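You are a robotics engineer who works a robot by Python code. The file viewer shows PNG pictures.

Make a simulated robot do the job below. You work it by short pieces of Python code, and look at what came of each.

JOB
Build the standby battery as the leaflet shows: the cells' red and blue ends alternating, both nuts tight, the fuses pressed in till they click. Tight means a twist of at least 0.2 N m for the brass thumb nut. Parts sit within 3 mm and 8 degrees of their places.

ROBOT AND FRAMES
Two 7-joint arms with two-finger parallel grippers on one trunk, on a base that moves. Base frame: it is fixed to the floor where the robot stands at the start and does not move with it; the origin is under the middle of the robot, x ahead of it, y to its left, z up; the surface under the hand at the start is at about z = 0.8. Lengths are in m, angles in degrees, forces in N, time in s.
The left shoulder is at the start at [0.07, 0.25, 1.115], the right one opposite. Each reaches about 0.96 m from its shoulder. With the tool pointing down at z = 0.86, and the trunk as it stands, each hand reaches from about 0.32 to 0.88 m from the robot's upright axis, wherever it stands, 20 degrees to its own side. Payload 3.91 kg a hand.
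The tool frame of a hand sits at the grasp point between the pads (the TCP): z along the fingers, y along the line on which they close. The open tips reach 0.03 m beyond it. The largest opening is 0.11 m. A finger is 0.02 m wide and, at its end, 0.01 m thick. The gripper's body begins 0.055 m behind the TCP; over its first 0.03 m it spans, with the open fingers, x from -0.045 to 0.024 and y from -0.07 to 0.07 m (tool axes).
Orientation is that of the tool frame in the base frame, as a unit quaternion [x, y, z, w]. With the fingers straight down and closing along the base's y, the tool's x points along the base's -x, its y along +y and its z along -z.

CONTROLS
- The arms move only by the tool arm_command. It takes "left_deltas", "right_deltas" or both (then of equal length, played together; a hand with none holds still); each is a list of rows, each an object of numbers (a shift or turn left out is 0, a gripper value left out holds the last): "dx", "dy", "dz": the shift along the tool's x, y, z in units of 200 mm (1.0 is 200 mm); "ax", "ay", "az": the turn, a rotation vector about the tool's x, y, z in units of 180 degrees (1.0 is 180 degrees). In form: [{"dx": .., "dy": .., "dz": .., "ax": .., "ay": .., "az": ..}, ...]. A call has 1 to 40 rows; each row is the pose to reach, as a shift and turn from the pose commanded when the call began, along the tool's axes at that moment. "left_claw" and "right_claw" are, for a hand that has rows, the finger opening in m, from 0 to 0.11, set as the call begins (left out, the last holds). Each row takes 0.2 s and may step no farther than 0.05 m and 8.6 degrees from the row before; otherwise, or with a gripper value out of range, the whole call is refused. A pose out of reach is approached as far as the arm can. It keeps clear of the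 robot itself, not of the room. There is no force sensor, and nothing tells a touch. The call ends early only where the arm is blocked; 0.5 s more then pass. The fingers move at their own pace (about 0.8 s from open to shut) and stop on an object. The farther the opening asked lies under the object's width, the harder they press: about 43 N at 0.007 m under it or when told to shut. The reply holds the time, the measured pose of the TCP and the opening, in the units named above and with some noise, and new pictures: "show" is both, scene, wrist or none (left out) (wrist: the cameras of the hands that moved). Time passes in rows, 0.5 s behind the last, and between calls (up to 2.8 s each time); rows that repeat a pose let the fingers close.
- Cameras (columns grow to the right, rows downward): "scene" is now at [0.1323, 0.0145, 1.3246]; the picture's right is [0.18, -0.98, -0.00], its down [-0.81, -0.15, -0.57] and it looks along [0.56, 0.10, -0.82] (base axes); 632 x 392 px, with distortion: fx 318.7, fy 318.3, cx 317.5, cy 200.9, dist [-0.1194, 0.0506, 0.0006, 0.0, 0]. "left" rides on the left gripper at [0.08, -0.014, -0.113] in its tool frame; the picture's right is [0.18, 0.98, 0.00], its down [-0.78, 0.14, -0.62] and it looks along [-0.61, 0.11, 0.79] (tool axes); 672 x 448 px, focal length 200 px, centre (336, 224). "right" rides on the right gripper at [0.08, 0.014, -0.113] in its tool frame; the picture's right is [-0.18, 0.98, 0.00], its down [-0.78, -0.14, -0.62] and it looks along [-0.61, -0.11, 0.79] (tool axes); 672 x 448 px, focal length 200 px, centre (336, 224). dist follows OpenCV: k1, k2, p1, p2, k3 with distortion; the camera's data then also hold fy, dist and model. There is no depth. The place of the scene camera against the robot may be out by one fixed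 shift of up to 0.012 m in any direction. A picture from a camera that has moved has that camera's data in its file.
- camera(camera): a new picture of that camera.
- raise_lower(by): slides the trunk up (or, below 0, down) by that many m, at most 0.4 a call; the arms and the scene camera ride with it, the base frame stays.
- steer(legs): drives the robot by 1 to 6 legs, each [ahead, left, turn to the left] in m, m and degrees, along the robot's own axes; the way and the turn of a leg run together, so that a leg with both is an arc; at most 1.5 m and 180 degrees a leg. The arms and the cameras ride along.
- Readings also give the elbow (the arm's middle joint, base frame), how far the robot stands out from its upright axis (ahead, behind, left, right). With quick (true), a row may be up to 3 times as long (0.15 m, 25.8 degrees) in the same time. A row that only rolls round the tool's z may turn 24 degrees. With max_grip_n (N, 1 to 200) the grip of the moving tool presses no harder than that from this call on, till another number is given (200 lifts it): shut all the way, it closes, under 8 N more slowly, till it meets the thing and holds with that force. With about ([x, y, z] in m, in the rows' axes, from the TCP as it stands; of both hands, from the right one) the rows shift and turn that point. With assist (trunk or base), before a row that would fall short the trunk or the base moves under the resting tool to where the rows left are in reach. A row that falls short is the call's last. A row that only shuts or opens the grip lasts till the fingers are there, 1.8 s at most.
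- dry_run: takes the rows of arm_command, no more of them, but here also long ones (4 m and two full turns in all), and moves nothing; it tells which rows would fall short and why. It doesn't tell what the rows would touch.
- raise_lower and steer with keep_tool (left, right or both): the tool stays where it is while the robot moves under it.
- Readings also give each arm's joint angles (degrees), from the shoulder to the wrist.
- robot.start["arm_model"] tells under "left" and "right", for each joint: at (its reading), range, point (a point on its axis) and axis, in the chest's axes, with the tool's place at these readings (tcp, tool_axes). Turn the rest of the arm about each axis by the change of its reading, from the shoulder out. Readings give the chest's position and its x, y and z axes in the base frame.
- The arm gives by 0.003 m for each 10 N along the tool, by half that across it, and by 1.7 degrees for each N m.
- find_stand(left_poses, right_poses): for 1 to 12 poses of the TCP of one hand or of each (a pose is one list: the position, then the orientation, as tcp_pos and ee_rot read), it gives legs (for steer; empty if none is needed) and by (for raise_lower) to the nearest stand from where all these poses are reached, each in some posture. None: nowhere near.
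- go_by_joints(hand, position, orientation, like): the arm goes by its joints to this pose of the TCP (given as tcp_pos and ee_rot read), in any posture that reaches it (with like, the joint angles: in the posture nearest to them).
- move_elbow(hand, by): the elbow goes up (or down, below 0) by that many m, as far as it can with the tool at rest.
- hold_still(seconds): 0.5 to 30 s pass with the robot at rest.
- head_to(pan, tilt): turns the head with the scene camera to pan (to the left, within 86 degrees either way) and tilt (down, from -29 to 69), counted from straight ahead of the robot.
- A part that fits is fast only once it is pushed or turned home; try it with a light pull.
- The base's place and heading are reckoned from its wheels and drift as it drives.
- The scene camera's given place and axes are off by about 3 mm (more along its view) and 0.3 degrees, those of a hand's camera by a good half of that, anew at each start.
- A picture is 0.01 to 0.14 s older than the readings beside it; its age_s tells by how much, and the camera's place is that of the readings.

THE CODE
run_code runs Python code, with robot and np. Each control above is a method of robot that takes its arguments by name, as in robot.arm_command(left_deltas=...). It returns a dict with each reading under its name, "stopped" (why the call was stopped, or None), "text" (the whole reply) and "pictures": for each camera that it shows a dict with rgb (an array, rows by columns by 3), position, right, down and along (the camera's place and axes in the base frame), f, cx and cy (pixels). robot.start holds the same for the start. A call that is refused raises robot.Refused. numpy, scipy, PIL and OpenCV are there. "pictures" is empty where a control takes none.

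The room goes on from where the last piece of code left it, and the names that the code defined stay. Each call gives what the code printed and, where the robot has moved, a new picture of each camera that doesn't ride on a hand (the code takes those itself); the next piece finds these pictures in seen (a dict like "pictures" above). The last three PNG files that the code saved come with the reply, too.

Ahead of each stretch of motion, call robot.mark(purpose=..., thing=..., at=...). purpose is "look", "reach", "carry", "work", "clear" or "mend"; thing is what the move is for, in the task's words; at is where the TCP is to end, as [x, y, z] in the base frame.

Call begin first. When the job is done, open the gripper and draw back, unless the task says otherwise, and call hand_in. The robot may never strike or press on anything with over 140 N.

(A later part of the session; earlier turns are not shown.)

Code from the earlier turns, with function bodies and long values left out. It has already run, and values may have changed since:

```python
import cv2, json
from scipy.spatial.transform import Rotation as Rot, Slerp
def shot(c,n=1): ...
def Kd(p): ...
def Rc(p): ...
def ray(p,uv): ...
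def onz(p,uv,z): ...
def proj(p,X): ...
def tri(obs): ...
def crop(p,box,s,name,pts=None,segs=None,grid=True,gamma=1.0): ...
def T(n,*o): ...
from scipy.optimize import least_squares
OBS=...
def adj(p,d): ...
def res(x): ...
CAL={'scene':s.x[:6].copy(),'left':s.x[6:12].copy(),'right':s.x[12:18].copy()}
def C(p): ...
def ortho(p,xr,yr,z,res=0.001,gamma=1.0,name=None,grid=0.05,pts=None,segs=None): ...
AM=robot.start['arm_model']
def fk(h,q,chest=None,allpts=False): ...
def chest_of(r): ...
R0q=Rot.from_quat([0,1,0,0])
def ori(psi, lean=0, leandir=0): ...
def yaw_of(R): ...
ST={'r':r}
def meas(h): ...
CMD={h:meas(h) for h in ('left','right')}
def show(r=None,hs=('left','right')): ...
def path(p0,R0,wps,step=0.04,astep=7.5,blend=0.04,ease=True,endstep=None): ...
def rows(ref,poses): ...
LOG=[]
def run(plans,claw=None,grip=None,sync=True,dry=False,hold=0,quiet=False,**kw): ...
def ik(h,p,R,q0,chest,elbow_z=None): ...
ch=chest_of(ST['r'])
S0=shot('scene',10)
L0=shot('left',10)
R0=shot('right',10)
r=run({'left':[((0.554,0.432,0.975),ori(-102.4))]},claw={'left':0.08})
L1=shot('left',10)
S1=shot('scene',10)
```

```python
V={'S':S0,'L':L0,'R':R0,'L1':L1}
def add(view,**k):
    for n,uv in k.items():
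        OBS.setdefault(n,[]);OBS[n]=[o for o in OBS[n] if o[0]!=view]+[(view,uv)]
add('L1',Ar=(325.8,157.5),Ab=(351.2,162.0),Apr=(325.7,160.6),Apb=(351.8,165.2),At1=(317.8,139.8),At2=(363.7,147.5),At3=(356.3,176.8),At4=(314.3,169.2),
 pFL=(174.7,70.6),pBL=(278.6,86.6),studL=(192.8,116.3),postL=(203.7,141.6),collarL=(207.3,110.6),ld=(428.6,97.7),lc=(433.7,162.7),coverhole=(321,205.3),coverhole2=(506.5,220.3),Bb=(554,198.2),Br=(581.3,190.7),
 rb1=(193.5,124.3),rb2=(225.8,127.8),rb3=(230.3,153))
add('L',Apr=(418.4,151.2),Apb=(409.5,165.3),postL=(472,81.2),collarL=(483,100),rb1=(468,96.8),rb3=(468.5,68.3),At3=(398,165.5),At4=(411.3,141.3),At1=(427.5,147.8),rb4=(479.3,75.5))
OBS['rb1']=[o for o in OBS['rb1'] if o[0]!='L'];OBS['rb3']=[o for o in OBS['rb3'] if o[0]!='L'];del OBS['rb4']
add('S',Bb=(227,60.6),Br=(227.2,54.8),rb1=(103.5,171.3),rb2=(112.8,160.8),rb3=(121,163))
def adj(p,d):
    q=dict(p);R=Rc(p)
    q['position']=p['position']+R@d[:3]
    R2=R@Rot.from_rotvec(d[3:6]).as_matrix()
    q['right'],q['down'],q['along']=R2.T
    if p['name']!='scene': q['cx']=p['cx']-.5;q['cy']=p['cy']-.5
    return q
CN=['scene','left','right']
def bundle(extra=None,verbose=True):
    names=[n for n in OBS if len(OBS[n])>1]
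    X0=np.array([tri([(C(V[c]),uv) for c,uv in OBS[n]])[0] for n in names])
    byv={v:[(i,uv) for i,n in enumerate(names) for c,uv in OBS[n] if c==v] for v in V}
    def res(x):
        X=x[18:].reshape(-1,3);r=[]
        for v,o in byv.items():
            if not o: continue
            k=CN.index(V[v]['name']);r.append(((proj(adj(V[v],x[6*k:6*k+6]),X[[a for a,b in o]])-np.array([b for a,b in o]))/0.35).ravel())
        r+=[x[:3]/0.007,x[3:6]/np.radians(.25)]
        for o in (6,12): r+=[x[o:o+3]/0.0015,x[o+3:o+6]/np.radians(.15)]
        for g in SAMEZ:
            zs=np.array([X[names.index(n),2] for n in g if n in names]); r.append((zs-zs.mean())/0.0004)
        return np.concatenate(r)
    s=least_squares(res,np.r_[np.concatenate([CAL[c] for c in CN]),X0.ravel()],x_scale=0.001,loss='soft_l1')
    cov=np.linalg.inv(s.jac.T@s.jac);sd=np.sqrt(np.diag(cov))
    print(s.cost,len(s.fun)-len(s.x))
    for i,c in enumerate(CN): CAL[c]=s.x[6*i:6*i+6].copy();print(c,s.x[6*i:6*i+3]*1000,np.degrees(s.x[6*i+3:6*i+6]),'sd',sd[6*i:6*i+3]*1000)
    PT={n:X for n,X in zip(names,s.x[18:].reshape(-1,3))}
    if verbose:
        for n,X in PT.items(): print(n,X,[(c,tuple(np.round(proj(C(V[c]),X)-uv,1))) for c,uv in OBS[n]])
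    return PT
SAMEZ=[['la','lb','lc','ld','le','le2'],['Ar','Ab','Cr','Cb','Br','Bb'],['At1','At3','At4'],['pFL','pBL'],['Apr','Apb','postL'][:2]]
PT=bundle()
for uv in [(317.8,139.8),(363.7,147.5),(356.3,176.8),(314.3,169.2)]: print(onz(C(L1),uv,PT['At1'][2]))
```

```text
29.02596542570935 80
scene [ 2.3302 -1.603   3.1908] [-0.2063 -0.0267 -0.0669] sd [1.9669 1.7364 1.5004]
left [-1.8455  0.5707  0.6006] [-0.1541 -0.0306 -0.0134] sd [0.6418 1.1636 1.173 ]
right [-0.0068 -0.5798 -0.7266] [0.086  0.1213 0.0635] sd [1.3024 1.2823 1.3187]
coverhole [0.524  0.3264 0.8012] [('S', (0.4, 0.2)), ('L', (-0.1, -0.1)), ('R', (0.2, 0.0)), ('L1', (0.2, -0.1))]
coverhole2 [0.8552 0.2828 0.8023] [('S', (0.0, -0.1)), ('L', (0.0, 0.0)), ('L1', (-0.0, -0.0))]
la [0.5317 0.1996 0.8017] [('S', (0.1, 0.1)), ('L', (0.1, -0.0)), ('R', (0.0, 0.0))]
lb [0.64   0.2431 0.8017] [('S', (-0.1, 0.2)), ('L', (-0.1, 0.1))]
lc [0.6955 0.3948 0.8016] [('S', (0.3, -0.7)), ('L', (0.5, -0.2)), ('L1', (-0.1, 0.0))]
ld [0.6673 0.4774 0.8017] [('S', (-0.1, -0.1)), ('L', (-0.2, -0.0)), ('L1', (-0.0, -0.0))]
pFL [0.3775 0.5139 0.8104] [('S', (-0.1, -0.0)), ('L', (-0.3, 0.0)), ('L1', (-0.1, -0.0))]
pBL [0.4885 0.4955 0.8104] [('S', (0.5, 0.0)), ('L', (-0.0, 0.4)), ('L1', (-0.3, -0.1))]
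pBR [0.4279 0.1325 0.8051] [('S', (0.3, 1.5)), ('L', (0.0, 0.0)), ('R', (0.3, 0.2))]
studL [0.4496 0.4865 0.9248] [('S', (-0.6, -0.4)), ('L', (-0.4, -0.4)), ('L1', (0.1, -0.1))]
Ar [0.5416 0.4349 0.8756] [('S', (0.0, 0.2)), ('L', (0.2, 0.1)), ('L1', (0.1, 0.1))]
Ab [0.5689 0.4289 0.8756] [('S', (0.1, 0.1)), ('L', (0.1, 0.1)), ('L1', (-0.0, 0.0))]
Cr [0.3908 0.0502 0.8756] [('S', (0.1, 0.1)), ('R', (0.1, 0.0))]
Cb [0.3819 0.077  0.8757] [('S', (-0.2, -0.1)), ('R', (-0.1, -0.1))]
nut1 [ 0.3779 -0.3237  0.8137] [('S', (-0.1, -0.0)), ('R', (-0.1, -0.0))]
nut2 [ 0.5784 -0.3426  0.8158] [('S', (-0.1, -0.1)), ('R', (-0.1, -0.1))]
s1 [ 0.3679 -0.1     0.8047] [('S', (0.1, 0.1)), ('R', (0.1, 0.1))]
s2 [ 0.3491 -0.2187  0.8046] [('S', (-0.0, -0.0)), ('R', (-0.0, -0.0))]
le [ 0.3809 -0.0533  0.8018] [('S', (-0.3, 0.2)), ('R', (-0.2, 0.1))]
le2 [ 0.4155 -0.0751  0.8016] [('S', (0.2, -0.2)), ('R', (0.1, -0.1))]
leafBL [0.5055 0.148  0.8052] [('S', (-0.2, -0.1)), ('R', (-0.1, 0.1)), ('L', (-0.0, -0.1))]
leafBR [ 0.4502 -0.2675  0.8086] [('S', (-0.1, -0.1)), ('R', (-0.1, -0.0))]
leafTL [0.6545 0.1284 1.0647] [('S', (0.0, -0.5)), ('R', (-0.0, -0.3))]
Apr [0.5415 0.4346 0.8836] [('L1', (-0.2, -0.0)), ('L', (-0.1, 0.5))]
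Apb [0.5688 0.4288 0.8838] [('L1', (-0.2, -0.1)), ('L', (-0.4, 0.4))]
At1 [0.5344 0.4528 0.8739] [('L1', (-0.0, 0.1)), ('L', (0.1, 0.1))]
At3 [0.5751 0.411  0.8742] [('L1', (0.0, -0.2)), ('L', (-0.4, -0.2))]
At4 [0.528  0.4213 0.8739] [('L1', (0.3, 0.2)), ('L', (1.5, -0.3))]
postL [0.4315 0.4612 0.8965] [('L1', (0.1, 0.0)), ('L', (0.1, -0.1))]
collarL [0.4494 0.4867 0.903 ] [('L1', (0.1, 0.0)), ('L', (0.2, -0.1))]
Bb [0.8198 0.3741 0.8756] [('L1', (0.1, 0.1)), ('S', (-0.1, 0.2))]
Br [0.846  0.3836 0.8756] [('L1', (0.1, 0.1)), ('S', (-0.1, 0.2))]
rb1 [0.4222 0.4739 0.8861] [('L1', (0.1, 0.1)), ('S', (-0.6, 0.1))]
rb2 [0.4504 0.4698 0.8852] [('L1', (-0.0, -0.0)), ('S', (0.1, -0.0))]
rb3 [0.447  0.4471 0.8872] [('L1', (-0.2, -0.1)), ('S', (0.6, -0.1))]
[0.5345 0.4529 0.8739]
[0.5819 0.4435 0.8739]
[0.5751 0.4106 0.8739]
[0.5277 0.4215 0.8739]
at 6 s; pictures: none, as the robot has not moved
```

```python
r=run({'left':[((0.555,0.432,0.93),ori(-102.2)),((0.555,0.432,0.877),None)]},step=0.035)
L2=shot('left',6)
r=run({'left':[]},claw={'left':0.038},sync=False)
L3=shot('left',10)
crop(L2,(230,100,450,270),5,'a.png');crop(L3,(230,100,450,270),5,'b.png')
```

```text
left [0.555, 0.4334, 0.9122] yaw -101.91 z [ 0.1027 -0.0093 -0.9947] w 0.0796 q [82.9, 70.8, -84.1, 104.0, 84.9, -84.7, -68.7] elb [0.2204, 0.623, 1.0998]
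t 7.6 base [0.0013, 0.0004, -0.3] chest [-0.0028, -0.0021, 1.116]
  err mm [ 0.   1.4 35.2] deg [-0.55 -5.9   0.33] 5 rows
["left joints allow a turn about the tool's z of: [100.0, -240.0]"]
STOPPED stopped in row 1 (left hand): the arm was blocked; the commanded pose is now the measured one
left [0.5636, 0.4317, 0.9134] yaw -102.22 z [ 0.1213 -0.0201 -0.9924] w 0.0504 q [82.9, 71.3, -83.1, 104.8, 84.7, -84.1, -68.6] elb [0.2161, 0.6231, 1.1015]
t 8.5 base [0.0018, 0.0004, -0.4] chest [0.0033, 0.0017, 1.114]
  err mm [ 8.6 -0.3 36.4] deg [-1.15 -6.97  0.  ] 1 rows
["left joints allow a turn about the tool's z of: [100.0, -240.0]", 'stopped in row 1 (left hand): the arm was blocked; the commanded pose is now the measured one']
at 9 s; pictures: scene, a.png, b.png
```

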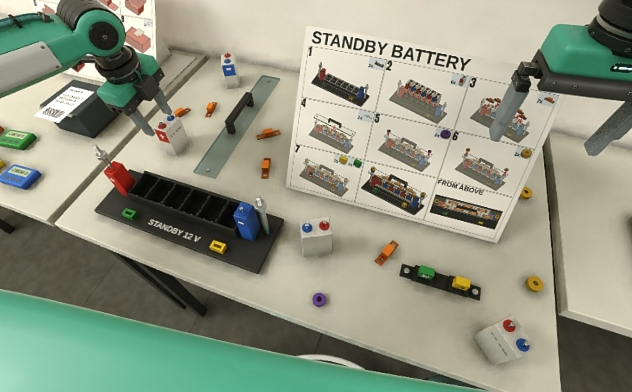

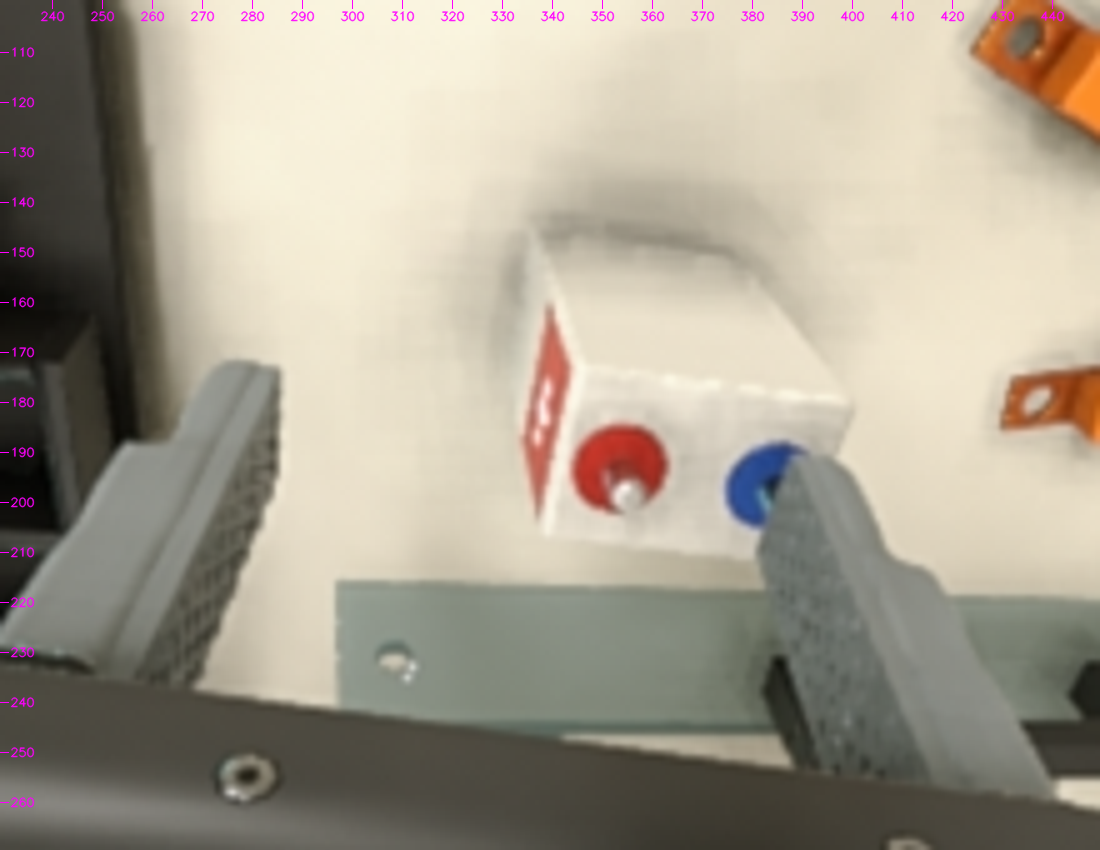

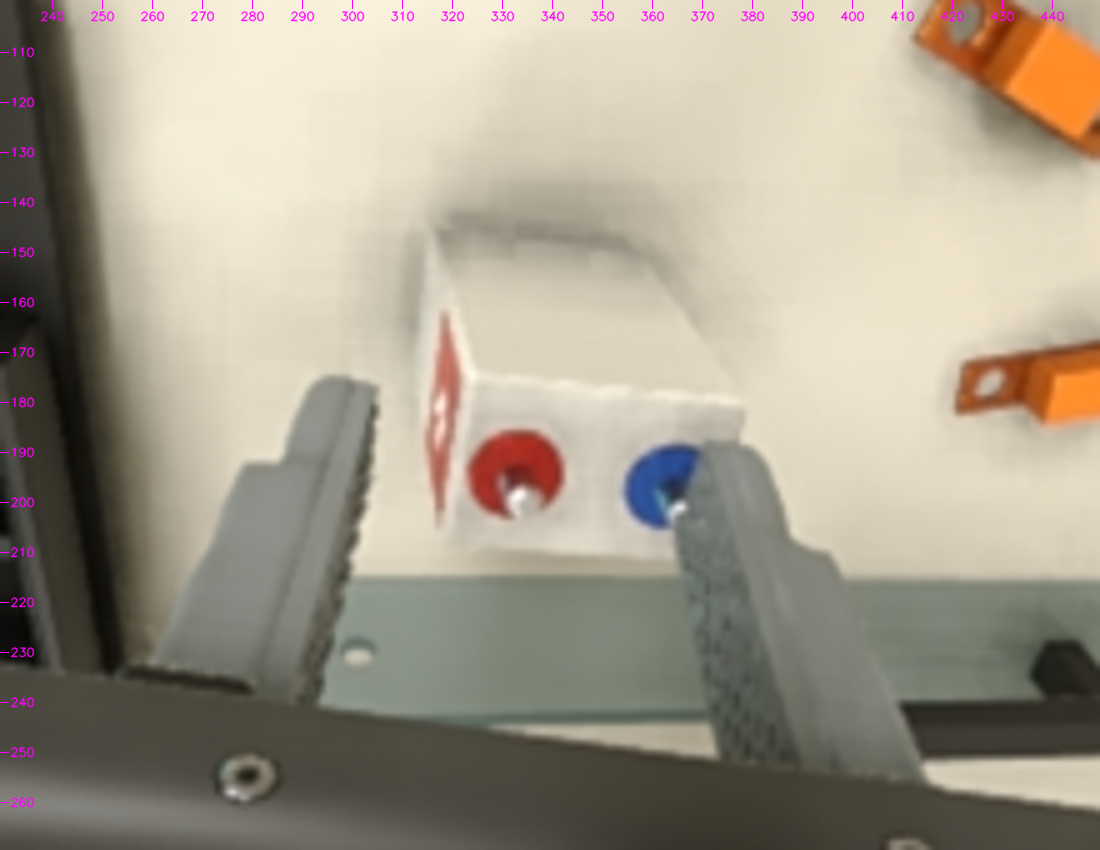

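```python
S3=shot('scene',10);L3=shot('left',10)
print(S3['position'],S3['along'],S1['position'],S1['along'])
crop(S3,(70,40,250,200),7,'a.png');crop(L3,(0,0,672,448),2,'b.png');crop(L2,(0,0,672,448),2,'c.png')
print('L2',onz(C(L2),(353.5,193),0.8756),onz(C(L2),(384.5,196.5),0.8756), 'link d',onz(C(L2),(434.5,107),0.8017),'c',onz(C(L2),(437,179.5),0.8017),'hole',onz(C(L2),(308.7,231.5),0.8012))
print('L3',onz(C(L3),(332.7,194.3),0.8756),onz(C(L3),(364,197),0.8756), 'link d',onz(C(L3),(423,103.5),0.8017),'c',onz(C(L3),(427.5,176),0.8017),'hole',onz(C(L3),(301,230),0.8012))
print(L2['position'],L3['position'],L2['age_s'])
pp=path(np.array([0.5514,0.4307,0.9753]),ori(-102.34),[((0.555,0.432,0.93),ori(-102.2)),((0.555,0.432,0.877),None)],step=0.035)
for a,b in pp: print(a,yaw_of(b))
print(rows((np.array([0.5514,0.4307,0.9753]),ori(-102.34)),pp))
```

```text
[0.1306 0.0142 1.3248] [ 0.5592  0.1026 -0.8227] [0.132  0.0151 1.3252] [ 0.558   0.1027 -0.8235]
L2 [0.5737 0.4294 0.8756] [0.6014 0.4236 0.8756] link d [0.6682 0.479  0.8017] c [0.6957 0.3968 0.8017] hole [0.5243 0.3277 0.8012]
L3 [0.5632 0.4259 0.8756] [0.591  0.4203 0.8756] link d [0.6661 0.4784 0.8017] c [0.693  0.3962 0.8017] hole [0.5211 0.3271 0.8012]
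[0.5473 0.5162 1.0228] [0.5524 0.5153 1.0246] 0.084
[0.5526 0.4311 0.9607] -102.2949397682683
[0.5544 0.4318 0.9342] -102.21298203274668
[0.555  0.432  0.9076] -102.2
[0.555  0.432  0.8863] -102.2
[0.555 0.432 0.877] -102.2
[{'dx': 0.0032818821312280617, 'dy': 0.0052125058646458056, 'dz': 0.07290101776590785, 'ax': 0.0, 'ay': 0.0, 'az': -0.0002503346207315993}, {'dx': 0.008405469494184243, 'dy': 0.013350131809012901, 'dz': 0.20556385917958386, 'ax': 0.0, 'ay': 0.0, 'az': -0.0007056553736296402}, {'dx': 0.010196389173029495, 'dy': 0.016194590858978005, 'dz': 0.33852746540360135, 'ax': 0.0, 'ay': 0.0, 'az': -0.0007777777777778145}, {'dx': 0.01019665191932077, 'dy': 0.01619500817030416, 'dz': 0.4449431416143401, 'ax': 0.0, 'ay': 0.0, 'az': -0.0007777777777778145}, {'dx': 0.01019665191932077, 'dy': 0.01619500817030416, 'dz': 0.4914999999999997, 'ax': 0.0, 'ay': 0.0, 'az': -0.0007777777777778145}]
at 9 s; pictures: a.png, b.png, c.png
```

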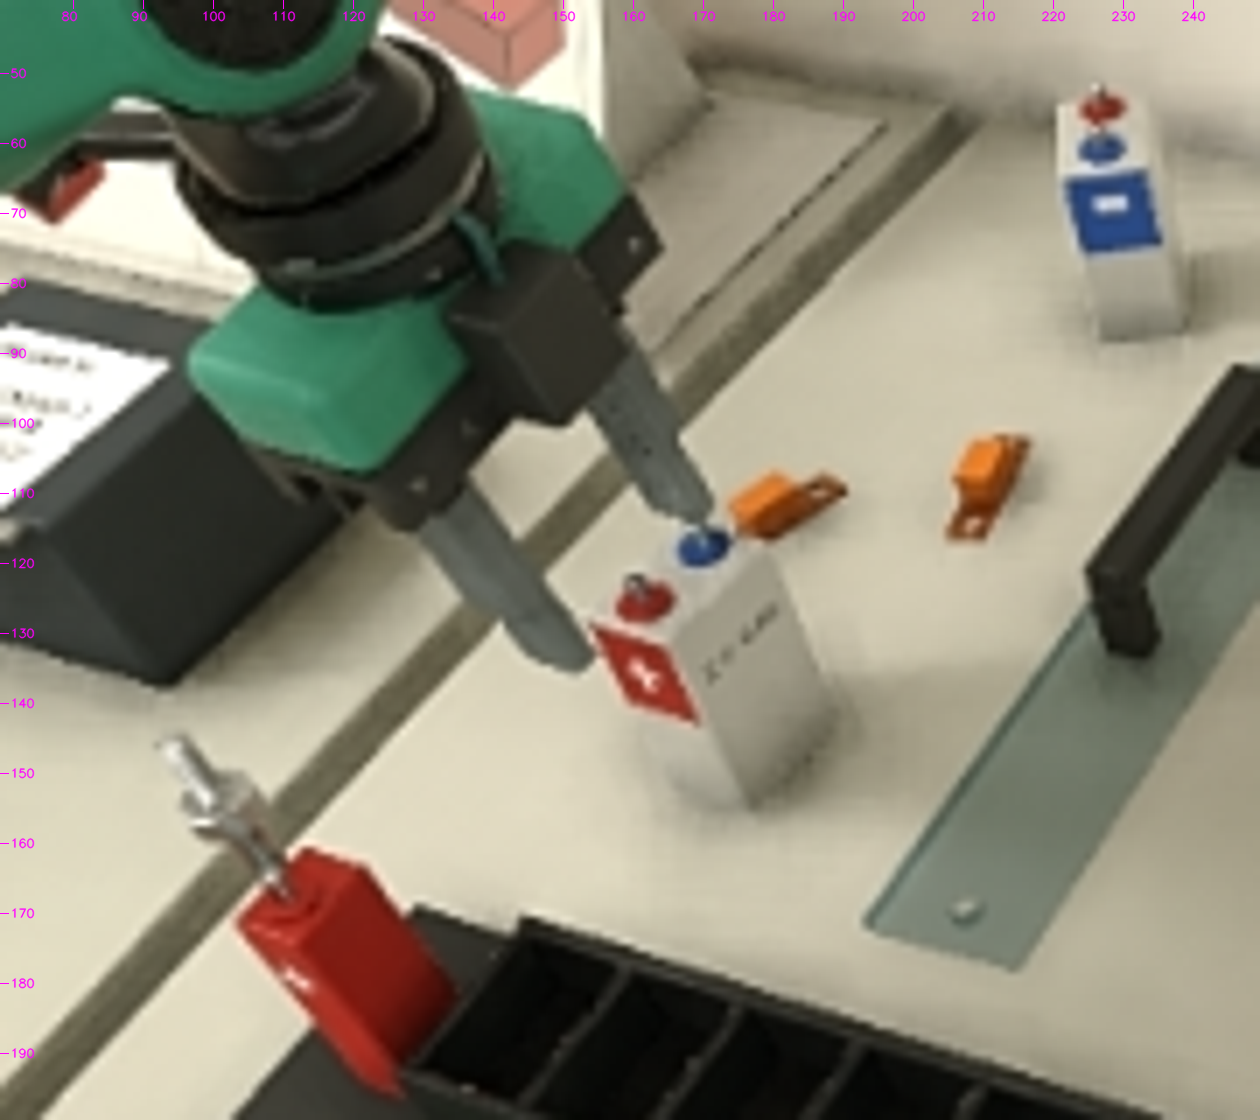

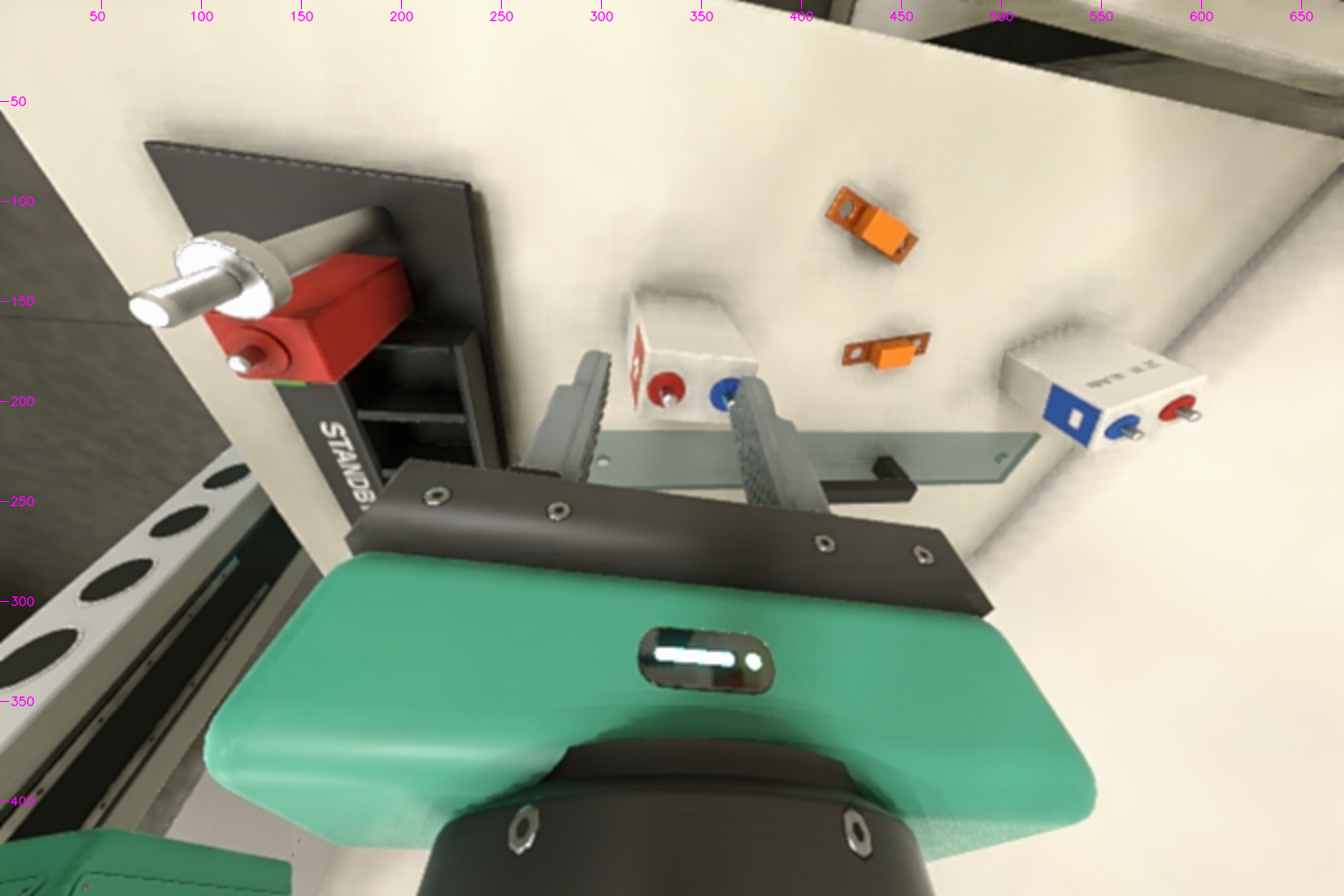

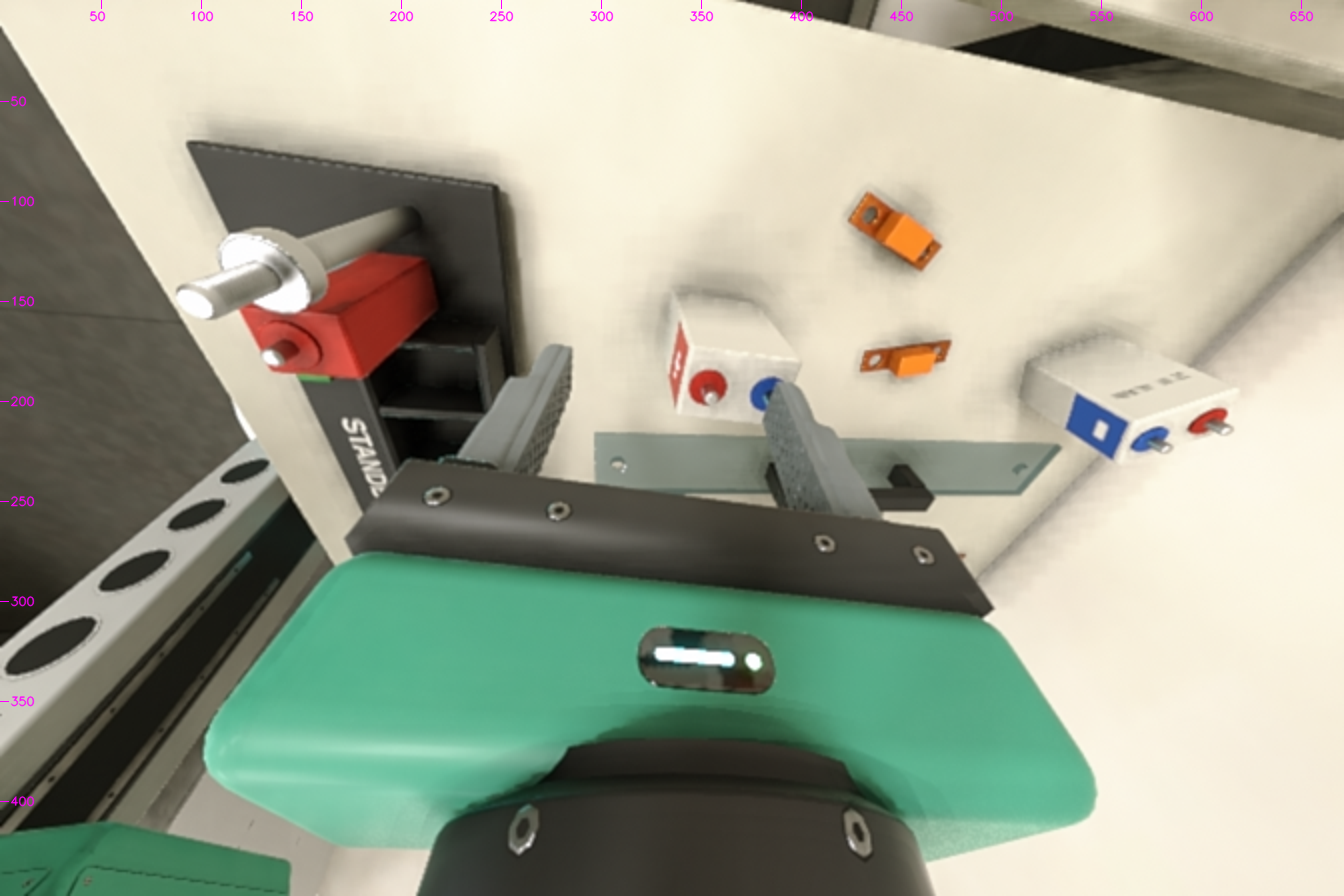

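```python
robot.mark(purpose='mend',thing='first cell',at=[0.577,0.423,0.925])
r=run({'left':[((0.5636,0.4317,0.926),ori(-102,3,-10))]},claw={'left':0.0504})
r=run({'left':[((0.577,0.423,0.925),ori(-101.6))]},claw={'left':0.085})
L4=shot('left',8);S4=shot('scene',8)
crop(L4,(0,0,672,448),2,'a.png');crop(L4,(260,110,420,240),7,'b.png')
```

```text
left [0.5635, 0.4318, 0.9223] yaw -102.18 z [ 0.0347 -0.008  -0.9994] w 0.0505 q [84.3, 69.2, -83.0, 102.1, 87.4, -90.1, -69.3] elb [0.2324, 0.6156, 1.1028]
t 9.2 base [0.0017, 0.0003, -0.4] chest [0.0061, 0.0007, 1.1152]
  err mm [-0.1  0.1 -3.7] deg [ 0.07  0.96 -0.18] 1 rows
["left joints allow a turn about the tool's z of: [100.0, -240.0]"]
left [0.577, 0.4205, 0.9244] yaw -101.45 z [-0.0013  0.0015 -1.    ] w 0.0847 q [84.8, 65.9, -83.0, 99.0, 88.0, -92.5, -68.3] elb [0.2541, 0.6073, 1.1024]
t 10.1 base [0.0017, 0.0003, -0.4] chest [0.006, 0.0008, 1.1153]
  err mm [ 0.  -2.5 -0.6] deg [0.09 0.07 0.15] 1 rows
["left joints allow a turn about the tool's z of: [100.0, -240.0]"]
at 10 s; pictures: scene, a.png, b.png
```

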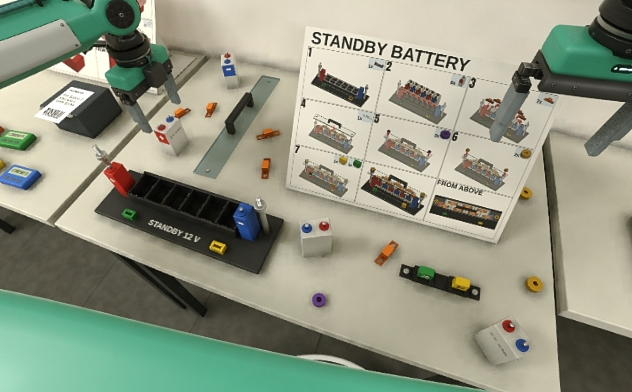

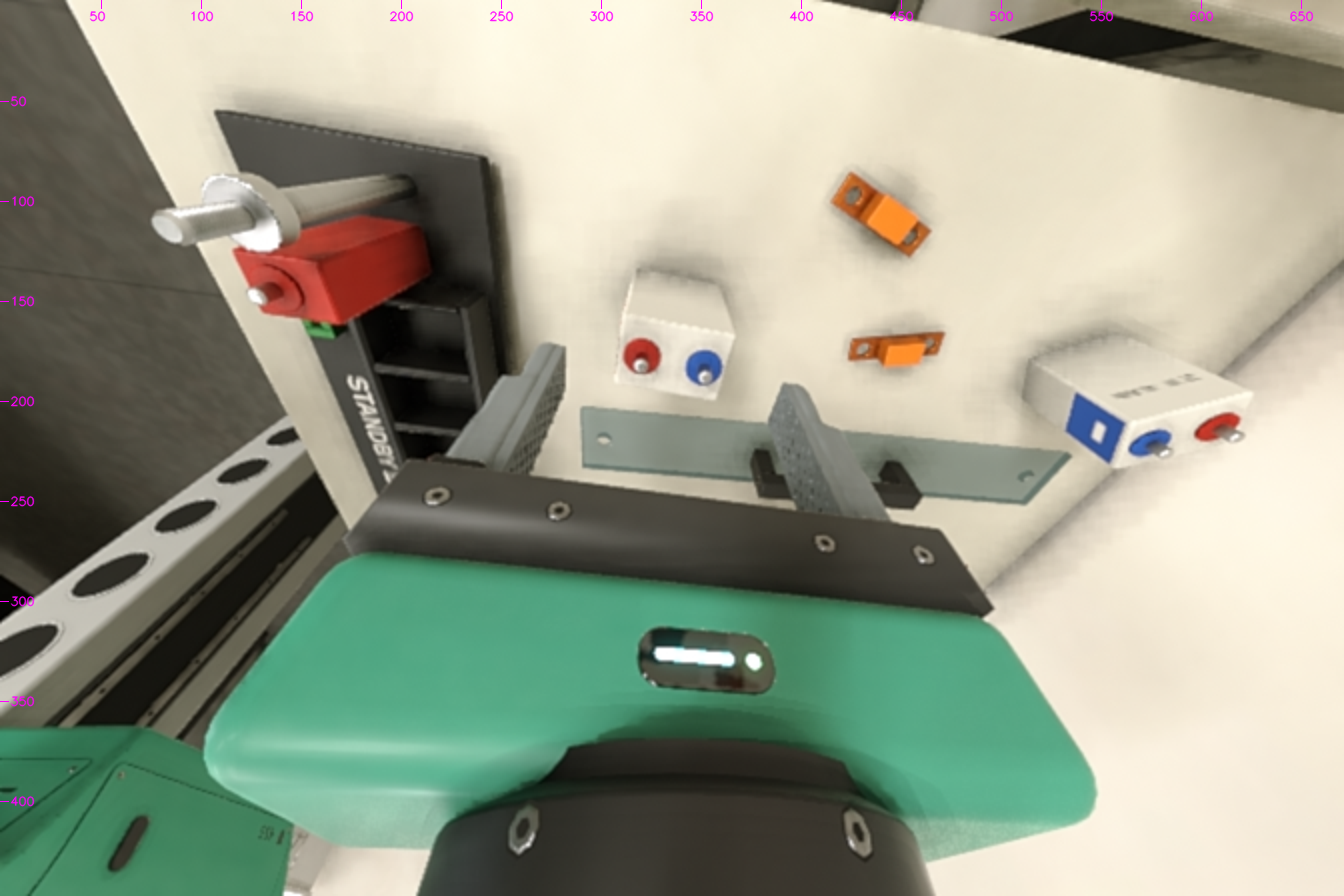

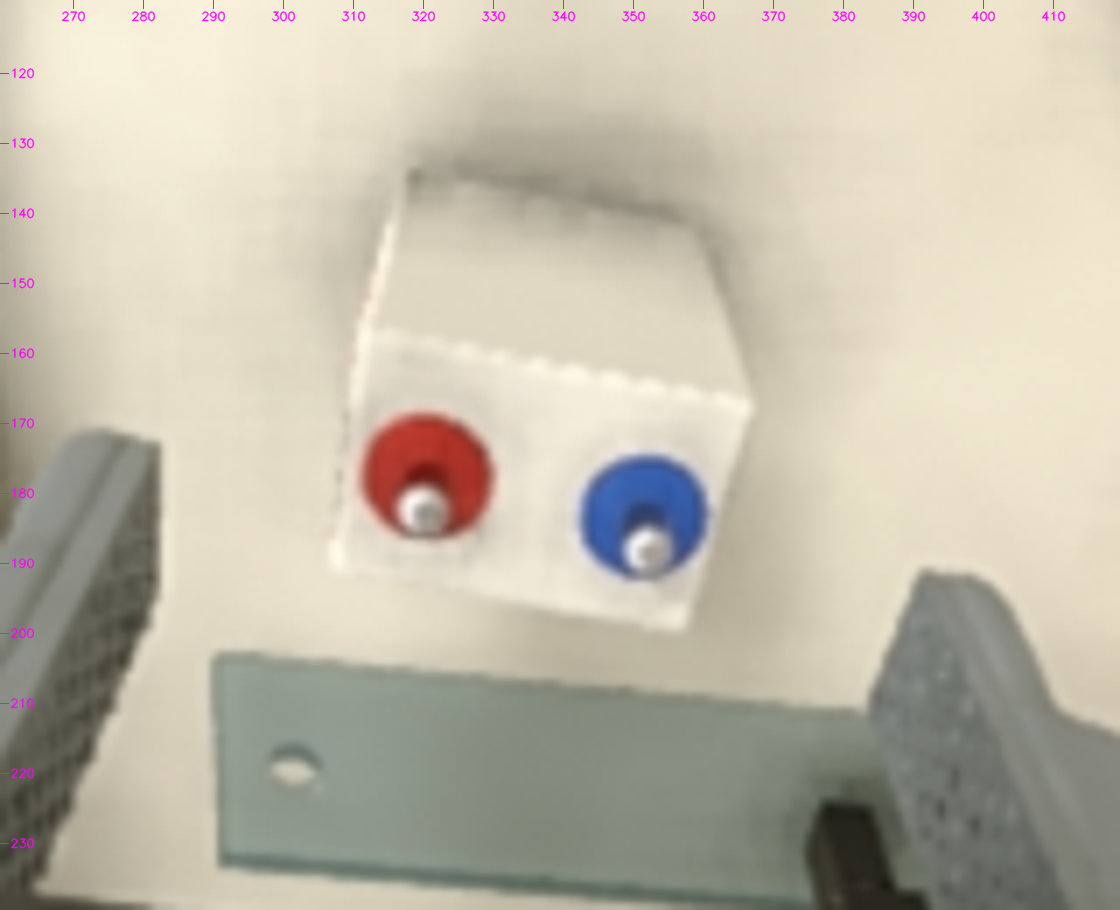

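```python
from scipy.ndimage import map_coordinates, gaussian_filter
def chan(p,k):
    a=p['rgb'].astype(float)
    if k=='lum': return a.mean(2)
    if k=='red': return a[...,0]-(a[...,1]+a[...,2])/2
    if k=='blue': return a[...,2]-a[...,0]
    if k=='G': return a[...,1]
    if k=='R': return a[...,0]
    if k=='B': return a[...,2]
    if k=='orange': return a[...,0]-a[...,2]
    if k=='green': return a[...,1]-(a[...,0]+a[...,2])/2
    if k=='purple': return (a[...,0]+a[...,2])/2-a[...,1]
    if k=='yellow': return (a[...,0]+a[...,1])/2-a[...,2]
def edge_search(img,uv,nrm,pol,rng=2.5):
    t=np.arange(-rng-1,rng+1.001,0.125)
    xs=uv[:,0,None]+nrm[:,0,None]*t;ys=uv[:,1,None]+nrm[:,1,None]*t
    pr=map_coordinates(img,[ys,xs],order=3,mode='nearest')
    g=(pr[:,8:]-pr[:,:-8]);tt=t[4:-4]
    g=np.abs(g) if pol==0 else g*pol
    i=np.argmax(g,1);ok=(i>0)&(i<g.shape[1]-1);i=np.clip(i,1,g.shape[1]-2);k=np.arange(len(i))
    a,b,c=g[k,i-1],g[k,i],g[k,i+1]
    d=tt[i]+0.125*0.5*(a-c)/np.where(np.abs(a-2*b+c)<1e-9,-1e-9,(a-2*b+c))
    ok&=(uv[:,0]>2)&(uv[:,0]<img.shape[1]-3)&(uv[:,1]>2)&(uv[:,1]<img.shape[0]-3)
    return d,b*ok
def efit(model,x0,views,prior=None,rngs=(4,2.5,1.5),minstr=6,sig=0.25,out=False):
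    """model(x,p)-> list of (X Nx3, Xout Nx3 (a point just to the + side), Xtan, channel, polarity)"""
    x=np.array(x0,float);cache={}
    for rng in rngs:
        data=[]
        for vi,p in enumerate(views):
            for ci,(X,Xo,Xt,k,pol) in enumerate(model(x,p)):
                if (vi,k) not in cache: cache[vi,k]=chan(p,k)
                uv=proj(p,X);tg=proj(p,Xt)-uv;n=np.c_[tg[:,1],-tg[:,0]];n/=np.linalg.norm(n,axis=1)[:,None]+1e-12
                n*=np.sign(np.sum(n*(proj(p,Xo)-uv),1)+1e-12)[:,None]
                d,s=edge_search(cache[vi,k],uv,n,pol,rng)
                good=(s>minstr)&(s>0.4*np.percentile(s,75))
                if 'mask' in p: good&=~p['mask'][np.clip(uv[:,1].round().astype(int),0,p['mask'].shape[0]-1),np.clip(uv[:,0].round().astype(int),0,p['mask'].shape[1]-1)]
                data.append((vi,ci,uv+n*d[:,None],n,good))
        def res(x):
            ms=[model(x,p) for p in views]
            r=[(np.sum((proj(views[vi],ms[vi][ci][0])-m)*n,1)/sig)[g] for vi,ci,m,n,g in data]
            if prior is not None: r.append(prior(x))
            return np.concatenate(r)
        s=least_squares(res,x,loss='cauchy',f_scale=1.5,x_scale='jac');x=s.x
    rr=s.fun*sig
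    info=dict(n=len(rr),med=round(float(np.median(np.abs(rr))),2),data=data)
    return x,info
def circ(c,r,zlo,zhi,p,k,pol,n=32):
    a=np.arange(n)*2*np.pi/n;d=np.c_[np.cos(a),np.sin(a),0*a];t=np.c_[-np.sin(a),np.cos(a),0*a]
    X=np.r_[c[:2],0]+d*r
    f=np.sum(d[:,:2]*(p['position'][:2]-X[:,:2]),1)>0
    X[:,2]=np.where(f,zlo,zhi)
    return X,X+d*1e-3,X+t*1e-3,k,pol
def seg(a,b,out,k,pol,n=12,trim=0.12):
    a=np.array(a,float);b=np.array(b,float);t=np.linspace(trim,1-trim,n)[:,None]
    X=a+(b-a)*t;return X,X+np.array(out)*1e-3,X+(b-a)*1e-2,k,pol
def dirv(deg): return np.array([np.cos(np.radians(deg)),np.sin(np.radians(deg)),0])
def cell_model(x,p):
    c=np.array([x[0],x[1],0]);d=dirv(x[2])   # d: from red to blue ; x[3]: top z ; x[4]: collar radius
    return [circ(c-d*0.014,x[4],x[3],x[3]+.002,p,'G',1),circ(c+d*0.014,x[4],x[3],x[3]+.002,p,'R',1)]
def blob(p,k,near,rad=40,thr=50):
    im=chan(p,k);m=(im>thr).astype(np.uint8);n,lab,st,cen=cv2.connectedComponentsWithStats(m)
    c=[(np.linalg.norm(cen[i]-near),i) for i in range(1,n) if st[i,4]>12]
    d,i=min(c);return cen[i] if d<rad else None
def fit_cell(ps,x,y,ang,z=0.874,zs=1e-5,rngs=(4,2.5,1.5)):
    x,info=efit(cell_model,[x,y,ang,z,0.008],ps,prior=lambda v:np.array([(v[3]-z)/zs]),rngs=rngs)
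    print('cell',x,info['n'],info['med']);return x,info
def drawfit(p,model,x,info,vi,box,s,name,gamma=1):
    pts=np.concatenate([m[g] for v,c,m,n,g in info['data'] if v==vi])
    return crop(p,box,s,name,pts=pts,segs=[proj(p,m[0]) for m in model(x,p)],gamma=gamma)
fit_cell([C(L1)],0.555,0.432,-12);fit_cell([C(L1)],0.555,0.432,-12,zs=.01);fit_cell([C(L0),C(L1)],0.555,0.432,-12,zs=.01)
x,info=fit_cell([C(L4)],0.578,0.423,-12);fit_cell([C(L4)],0.578,0.423,-12,zs=.01)
drawfit(C(L4),cell_model,x,info,0,(290,140,390,210),10,'a.png')
print('link d',onz(C(L4),(426.7,97.7),0.8017),'c',onz(C(L4),(432,174),0.8017),'hole',onz(C(L4),(301.7,219),0.8012))
def campose(p):
    return p['position'],Rc(p)
print(L4['position'],L4['along'])
r=robot.hold_still(seconds=0.5);ST['r']=r;show(r,['left']);q=shot('left');print(q['position'],q['along'])
```

```text
cell [  0.5552   0.4317 -12.3962   0.874    0.008 ] 65 0.06
cell [  0.5552   0.4317 -12.3964   0.8741   0.008 ] 65 0.07
cell [  0.5553   0.4319 -12.3866   0.8748   0.008 ] 127 0.1
cell [  0.5762   0.4236 -12.2608   0.874    0.008 ] 65 0.08
cell [  0.5762   0.4232 -12.2484   0.8732   0.0081] 65 0.07
link d [0.6684 0.477  0.8017] c [0.6964 0.395  0.8017] hole [0.524  0.3276 0.8012]
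[0.5788 0.503  1.0376] [-0.0104 -0.6122 -0.7906]
left [0.577, 0.4205, 0.9243] yaw -101.45 z [-0.0013  0.0015 -1.    ] w 0.0847 q [84.8, 65.9, -83.0, 99.1, 88.0, -92.5, -68.3] elb [0.2541, 0.6073, 1.1024]
t 10.6 base [0.0017, 0.0003, -0.4] chest [0.006, 0.0009, 1.1154]
[0.5787 0.5029 1.0375] [-0.0105 -0.6123 -0.7906]
at 11 s; pictures: scene, a.png
```

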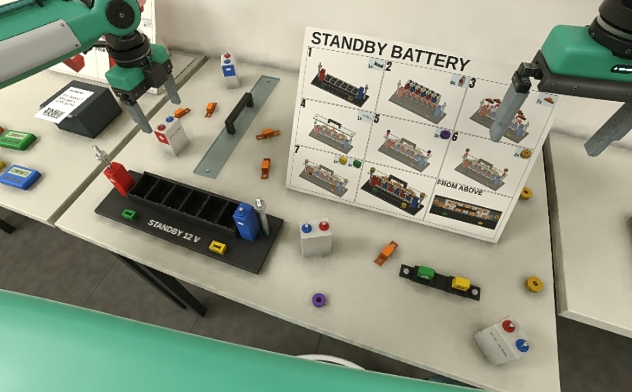

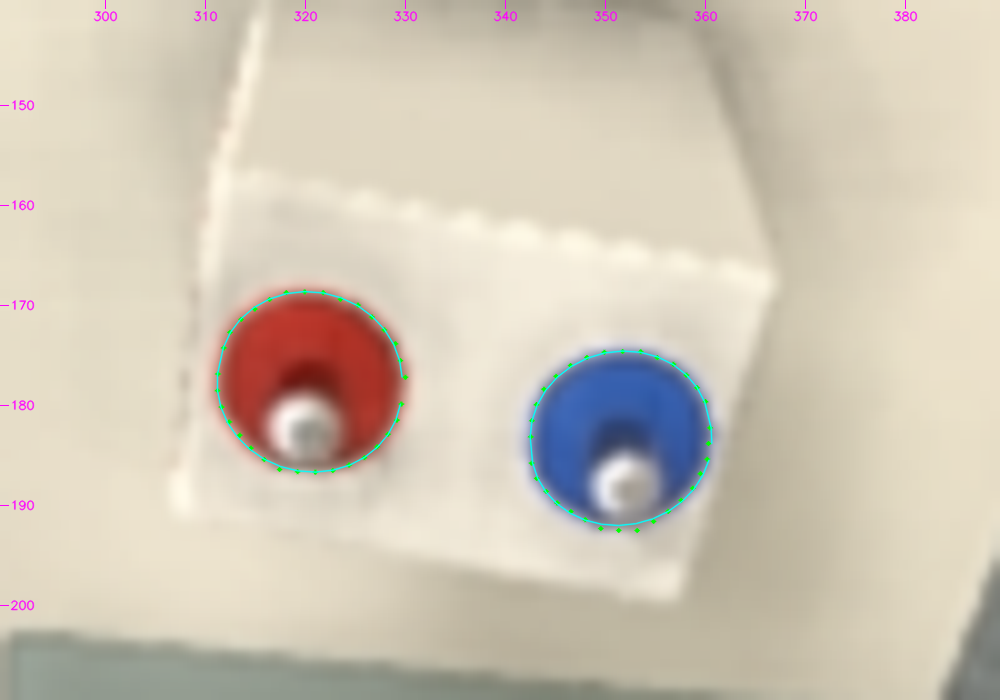

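```python
def perr(h): return np.linalg.norm(meas(h)[0]-CMD[h][0])
robot.mark(purpose='reach',thing='first cell',at=[0.576,0.4236,0.88])
r=run({'left':[((0.5762,0.4236,0.905),ori(-102.3)),((0.5762,0.4236,0.880),None)]},step=0.02)
L5=shot('left',6)
x,info=fit_cell([C(L5)],0.5762,0.4236,-12.3)
if perr('left')<0.004 and np.hypot(x[0]-0.5762,x[1]-0.4236)<0.003:
    r=run({'left':[]},claw={'left':0.038},sync=False)
L6=shot('left',10)
crop(L5,(230,100,450,270),5,'a.png');crop(L6,(230,100,450,270),5,'b.png')
```

```text
left [0.5758, 0.425, 0.8804] yaw -102.18 z [ 0.0059  0.0022 -1.    ] w 0.0847 q [80.5, 66.1, -84.0, 98.8, 85.4, -87.6, -69.5] elb [0.249, 0.6064, 1.0869]
t 11.7 base [0.0017, 0.0003, -0.4] chest [0.006, 0.0009, 1.1153]
  err mm [-0.4  1.4  0.4] deg [ 0.13 -0.34  0.12] 4 rows
["left joints allow a turn about the tool's z of: [100.0, -240.0]"]
cell [  0.5741   0.4243 -12.3115   0.874    0.0081] 58 0.1
left [0.5759, 0.4249, 0.8806] yaw -102.18 z [ 0.0044  0.001  -1.    ] w 0.0496 q [80.5, 66.1, -84.0, 98.7, 85.5, -87.7, -69.6] elb [0.249, 0.6064, 1.0869]
t 12.5 base [0.0017, 0.0003, -0.4] chest [0.006, 0.0008, 1.1153]
  err mm [-0.3  1.3  0.6] deg [ 0.05 -0.25  0.12] 1 rows
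["left joints allow a turn about the tool's z of: [100.0, -240.0]"]
at 13 s; pictures: scene, a.png, b.png
```

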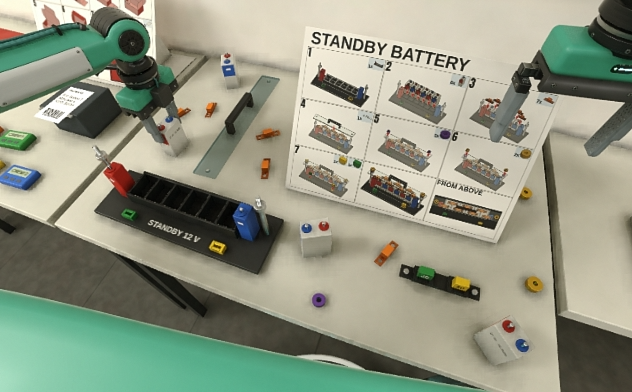

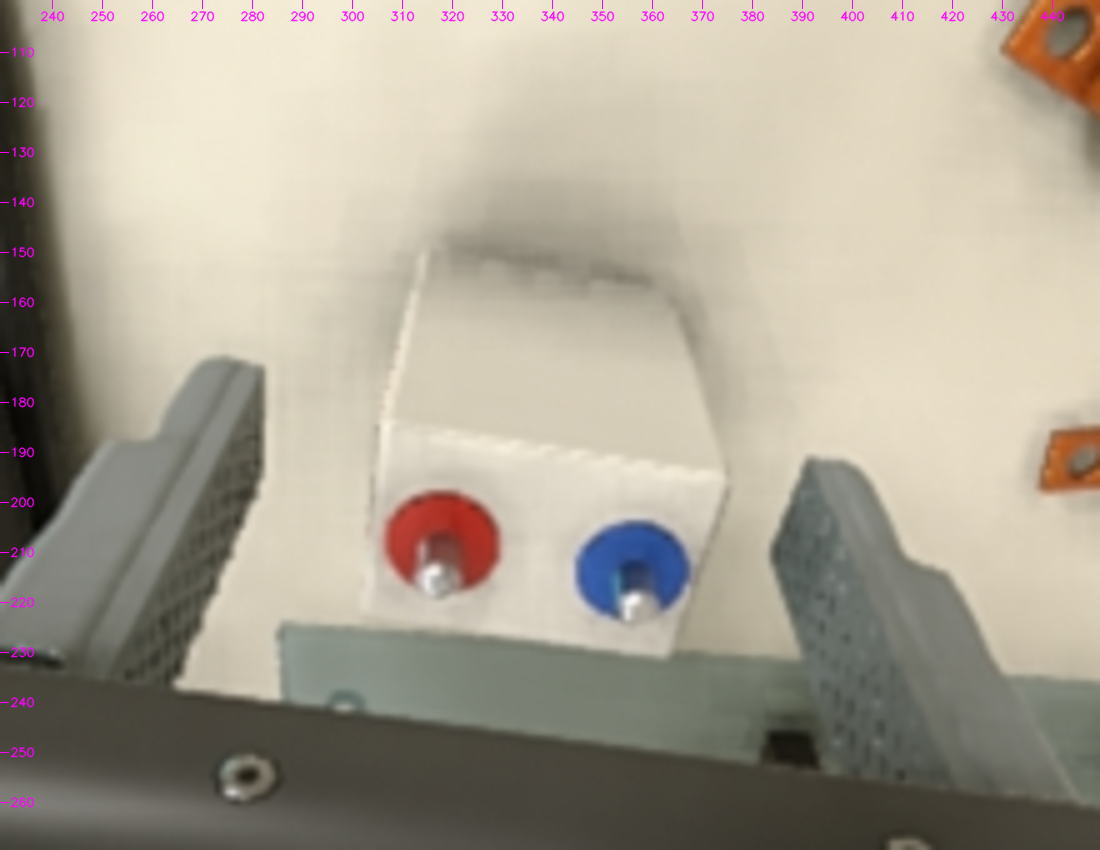

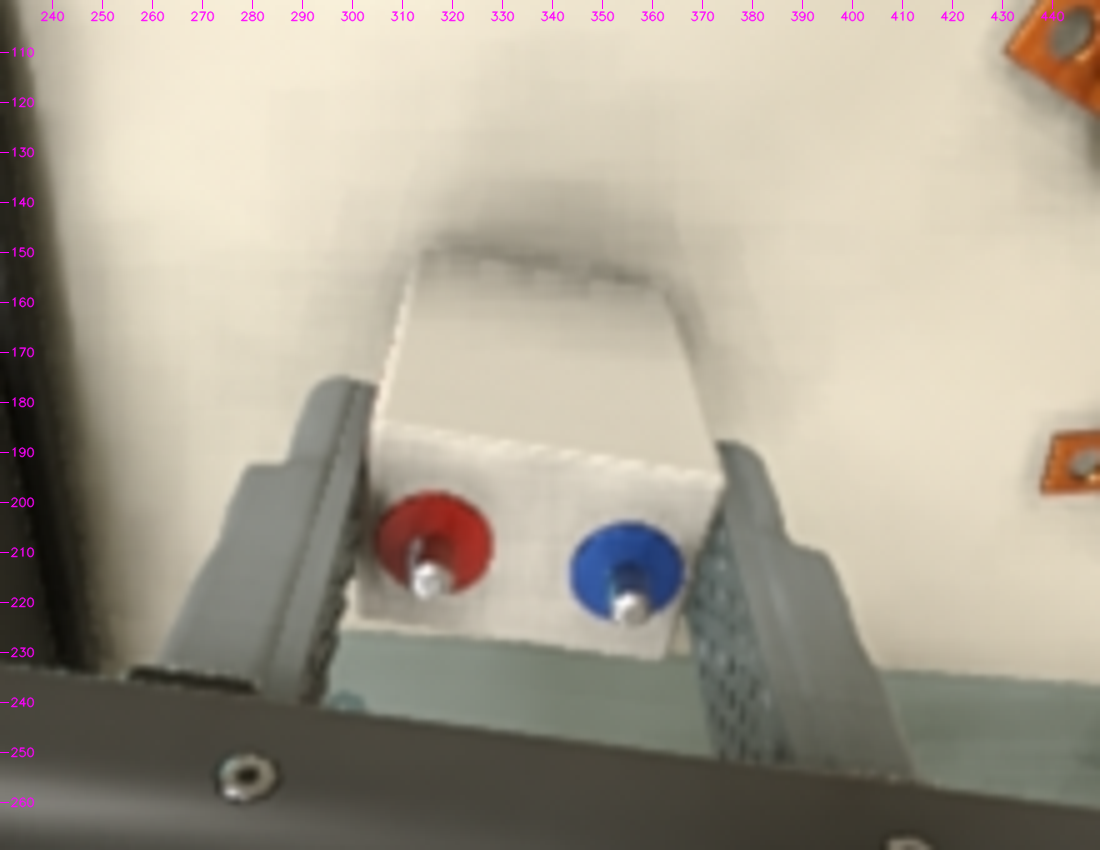

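```python
BASE=np.array([0.4221,0.3205,-9.45])
def bp(u,v,z,B=None):
    B=BASE if B is None else B
    return np.array([B[0],B[1],z])+dirv(B[2])*u+dirv(B[2]+90)*v
robot.mark(purpose='carry',thing='first cell',at=list(bp(0,0.1,0.89)))
r=run({'left':[((0.574,0.424,0.945),None),(bp(0.05,0.1,0.96),None),(bp(0,0.1,0.96),ori(-99.45)),(bp(0,0.1,0.932),None)]},step=0.035,blend=0.025)
L7=shot('left',10);S7=shot('scene',10)
crop(L7,(150,0,520,270),4,'a.png',gamma=0.7);crop(S7,(70,90,300,280),6,'b.png',gamma=0.7)
```

```text
left [0.4382, 0.4207, 0.931] yaw -99.82 z [-0.001   0.0043 -1.    ] w 0.0496 q [82.0, 82.8, -80.3, 123.3, 89.8, -92.0, -59.2] elb [0.1427, 0.6464, 1.1105]
t 14.5 base [0.0017, 0.0003, -0.4] chest [0.0047, 0.0013, 1.1157]
  err mm [-0.32  1.56 -1.  ] deg [ 0.25  0.06 -0.37] 8 rows
["left joints allow a turn about the tool's z of: [110.0, -230.0]"]
at 15 s; pictures: scene, a.png, b.png
```

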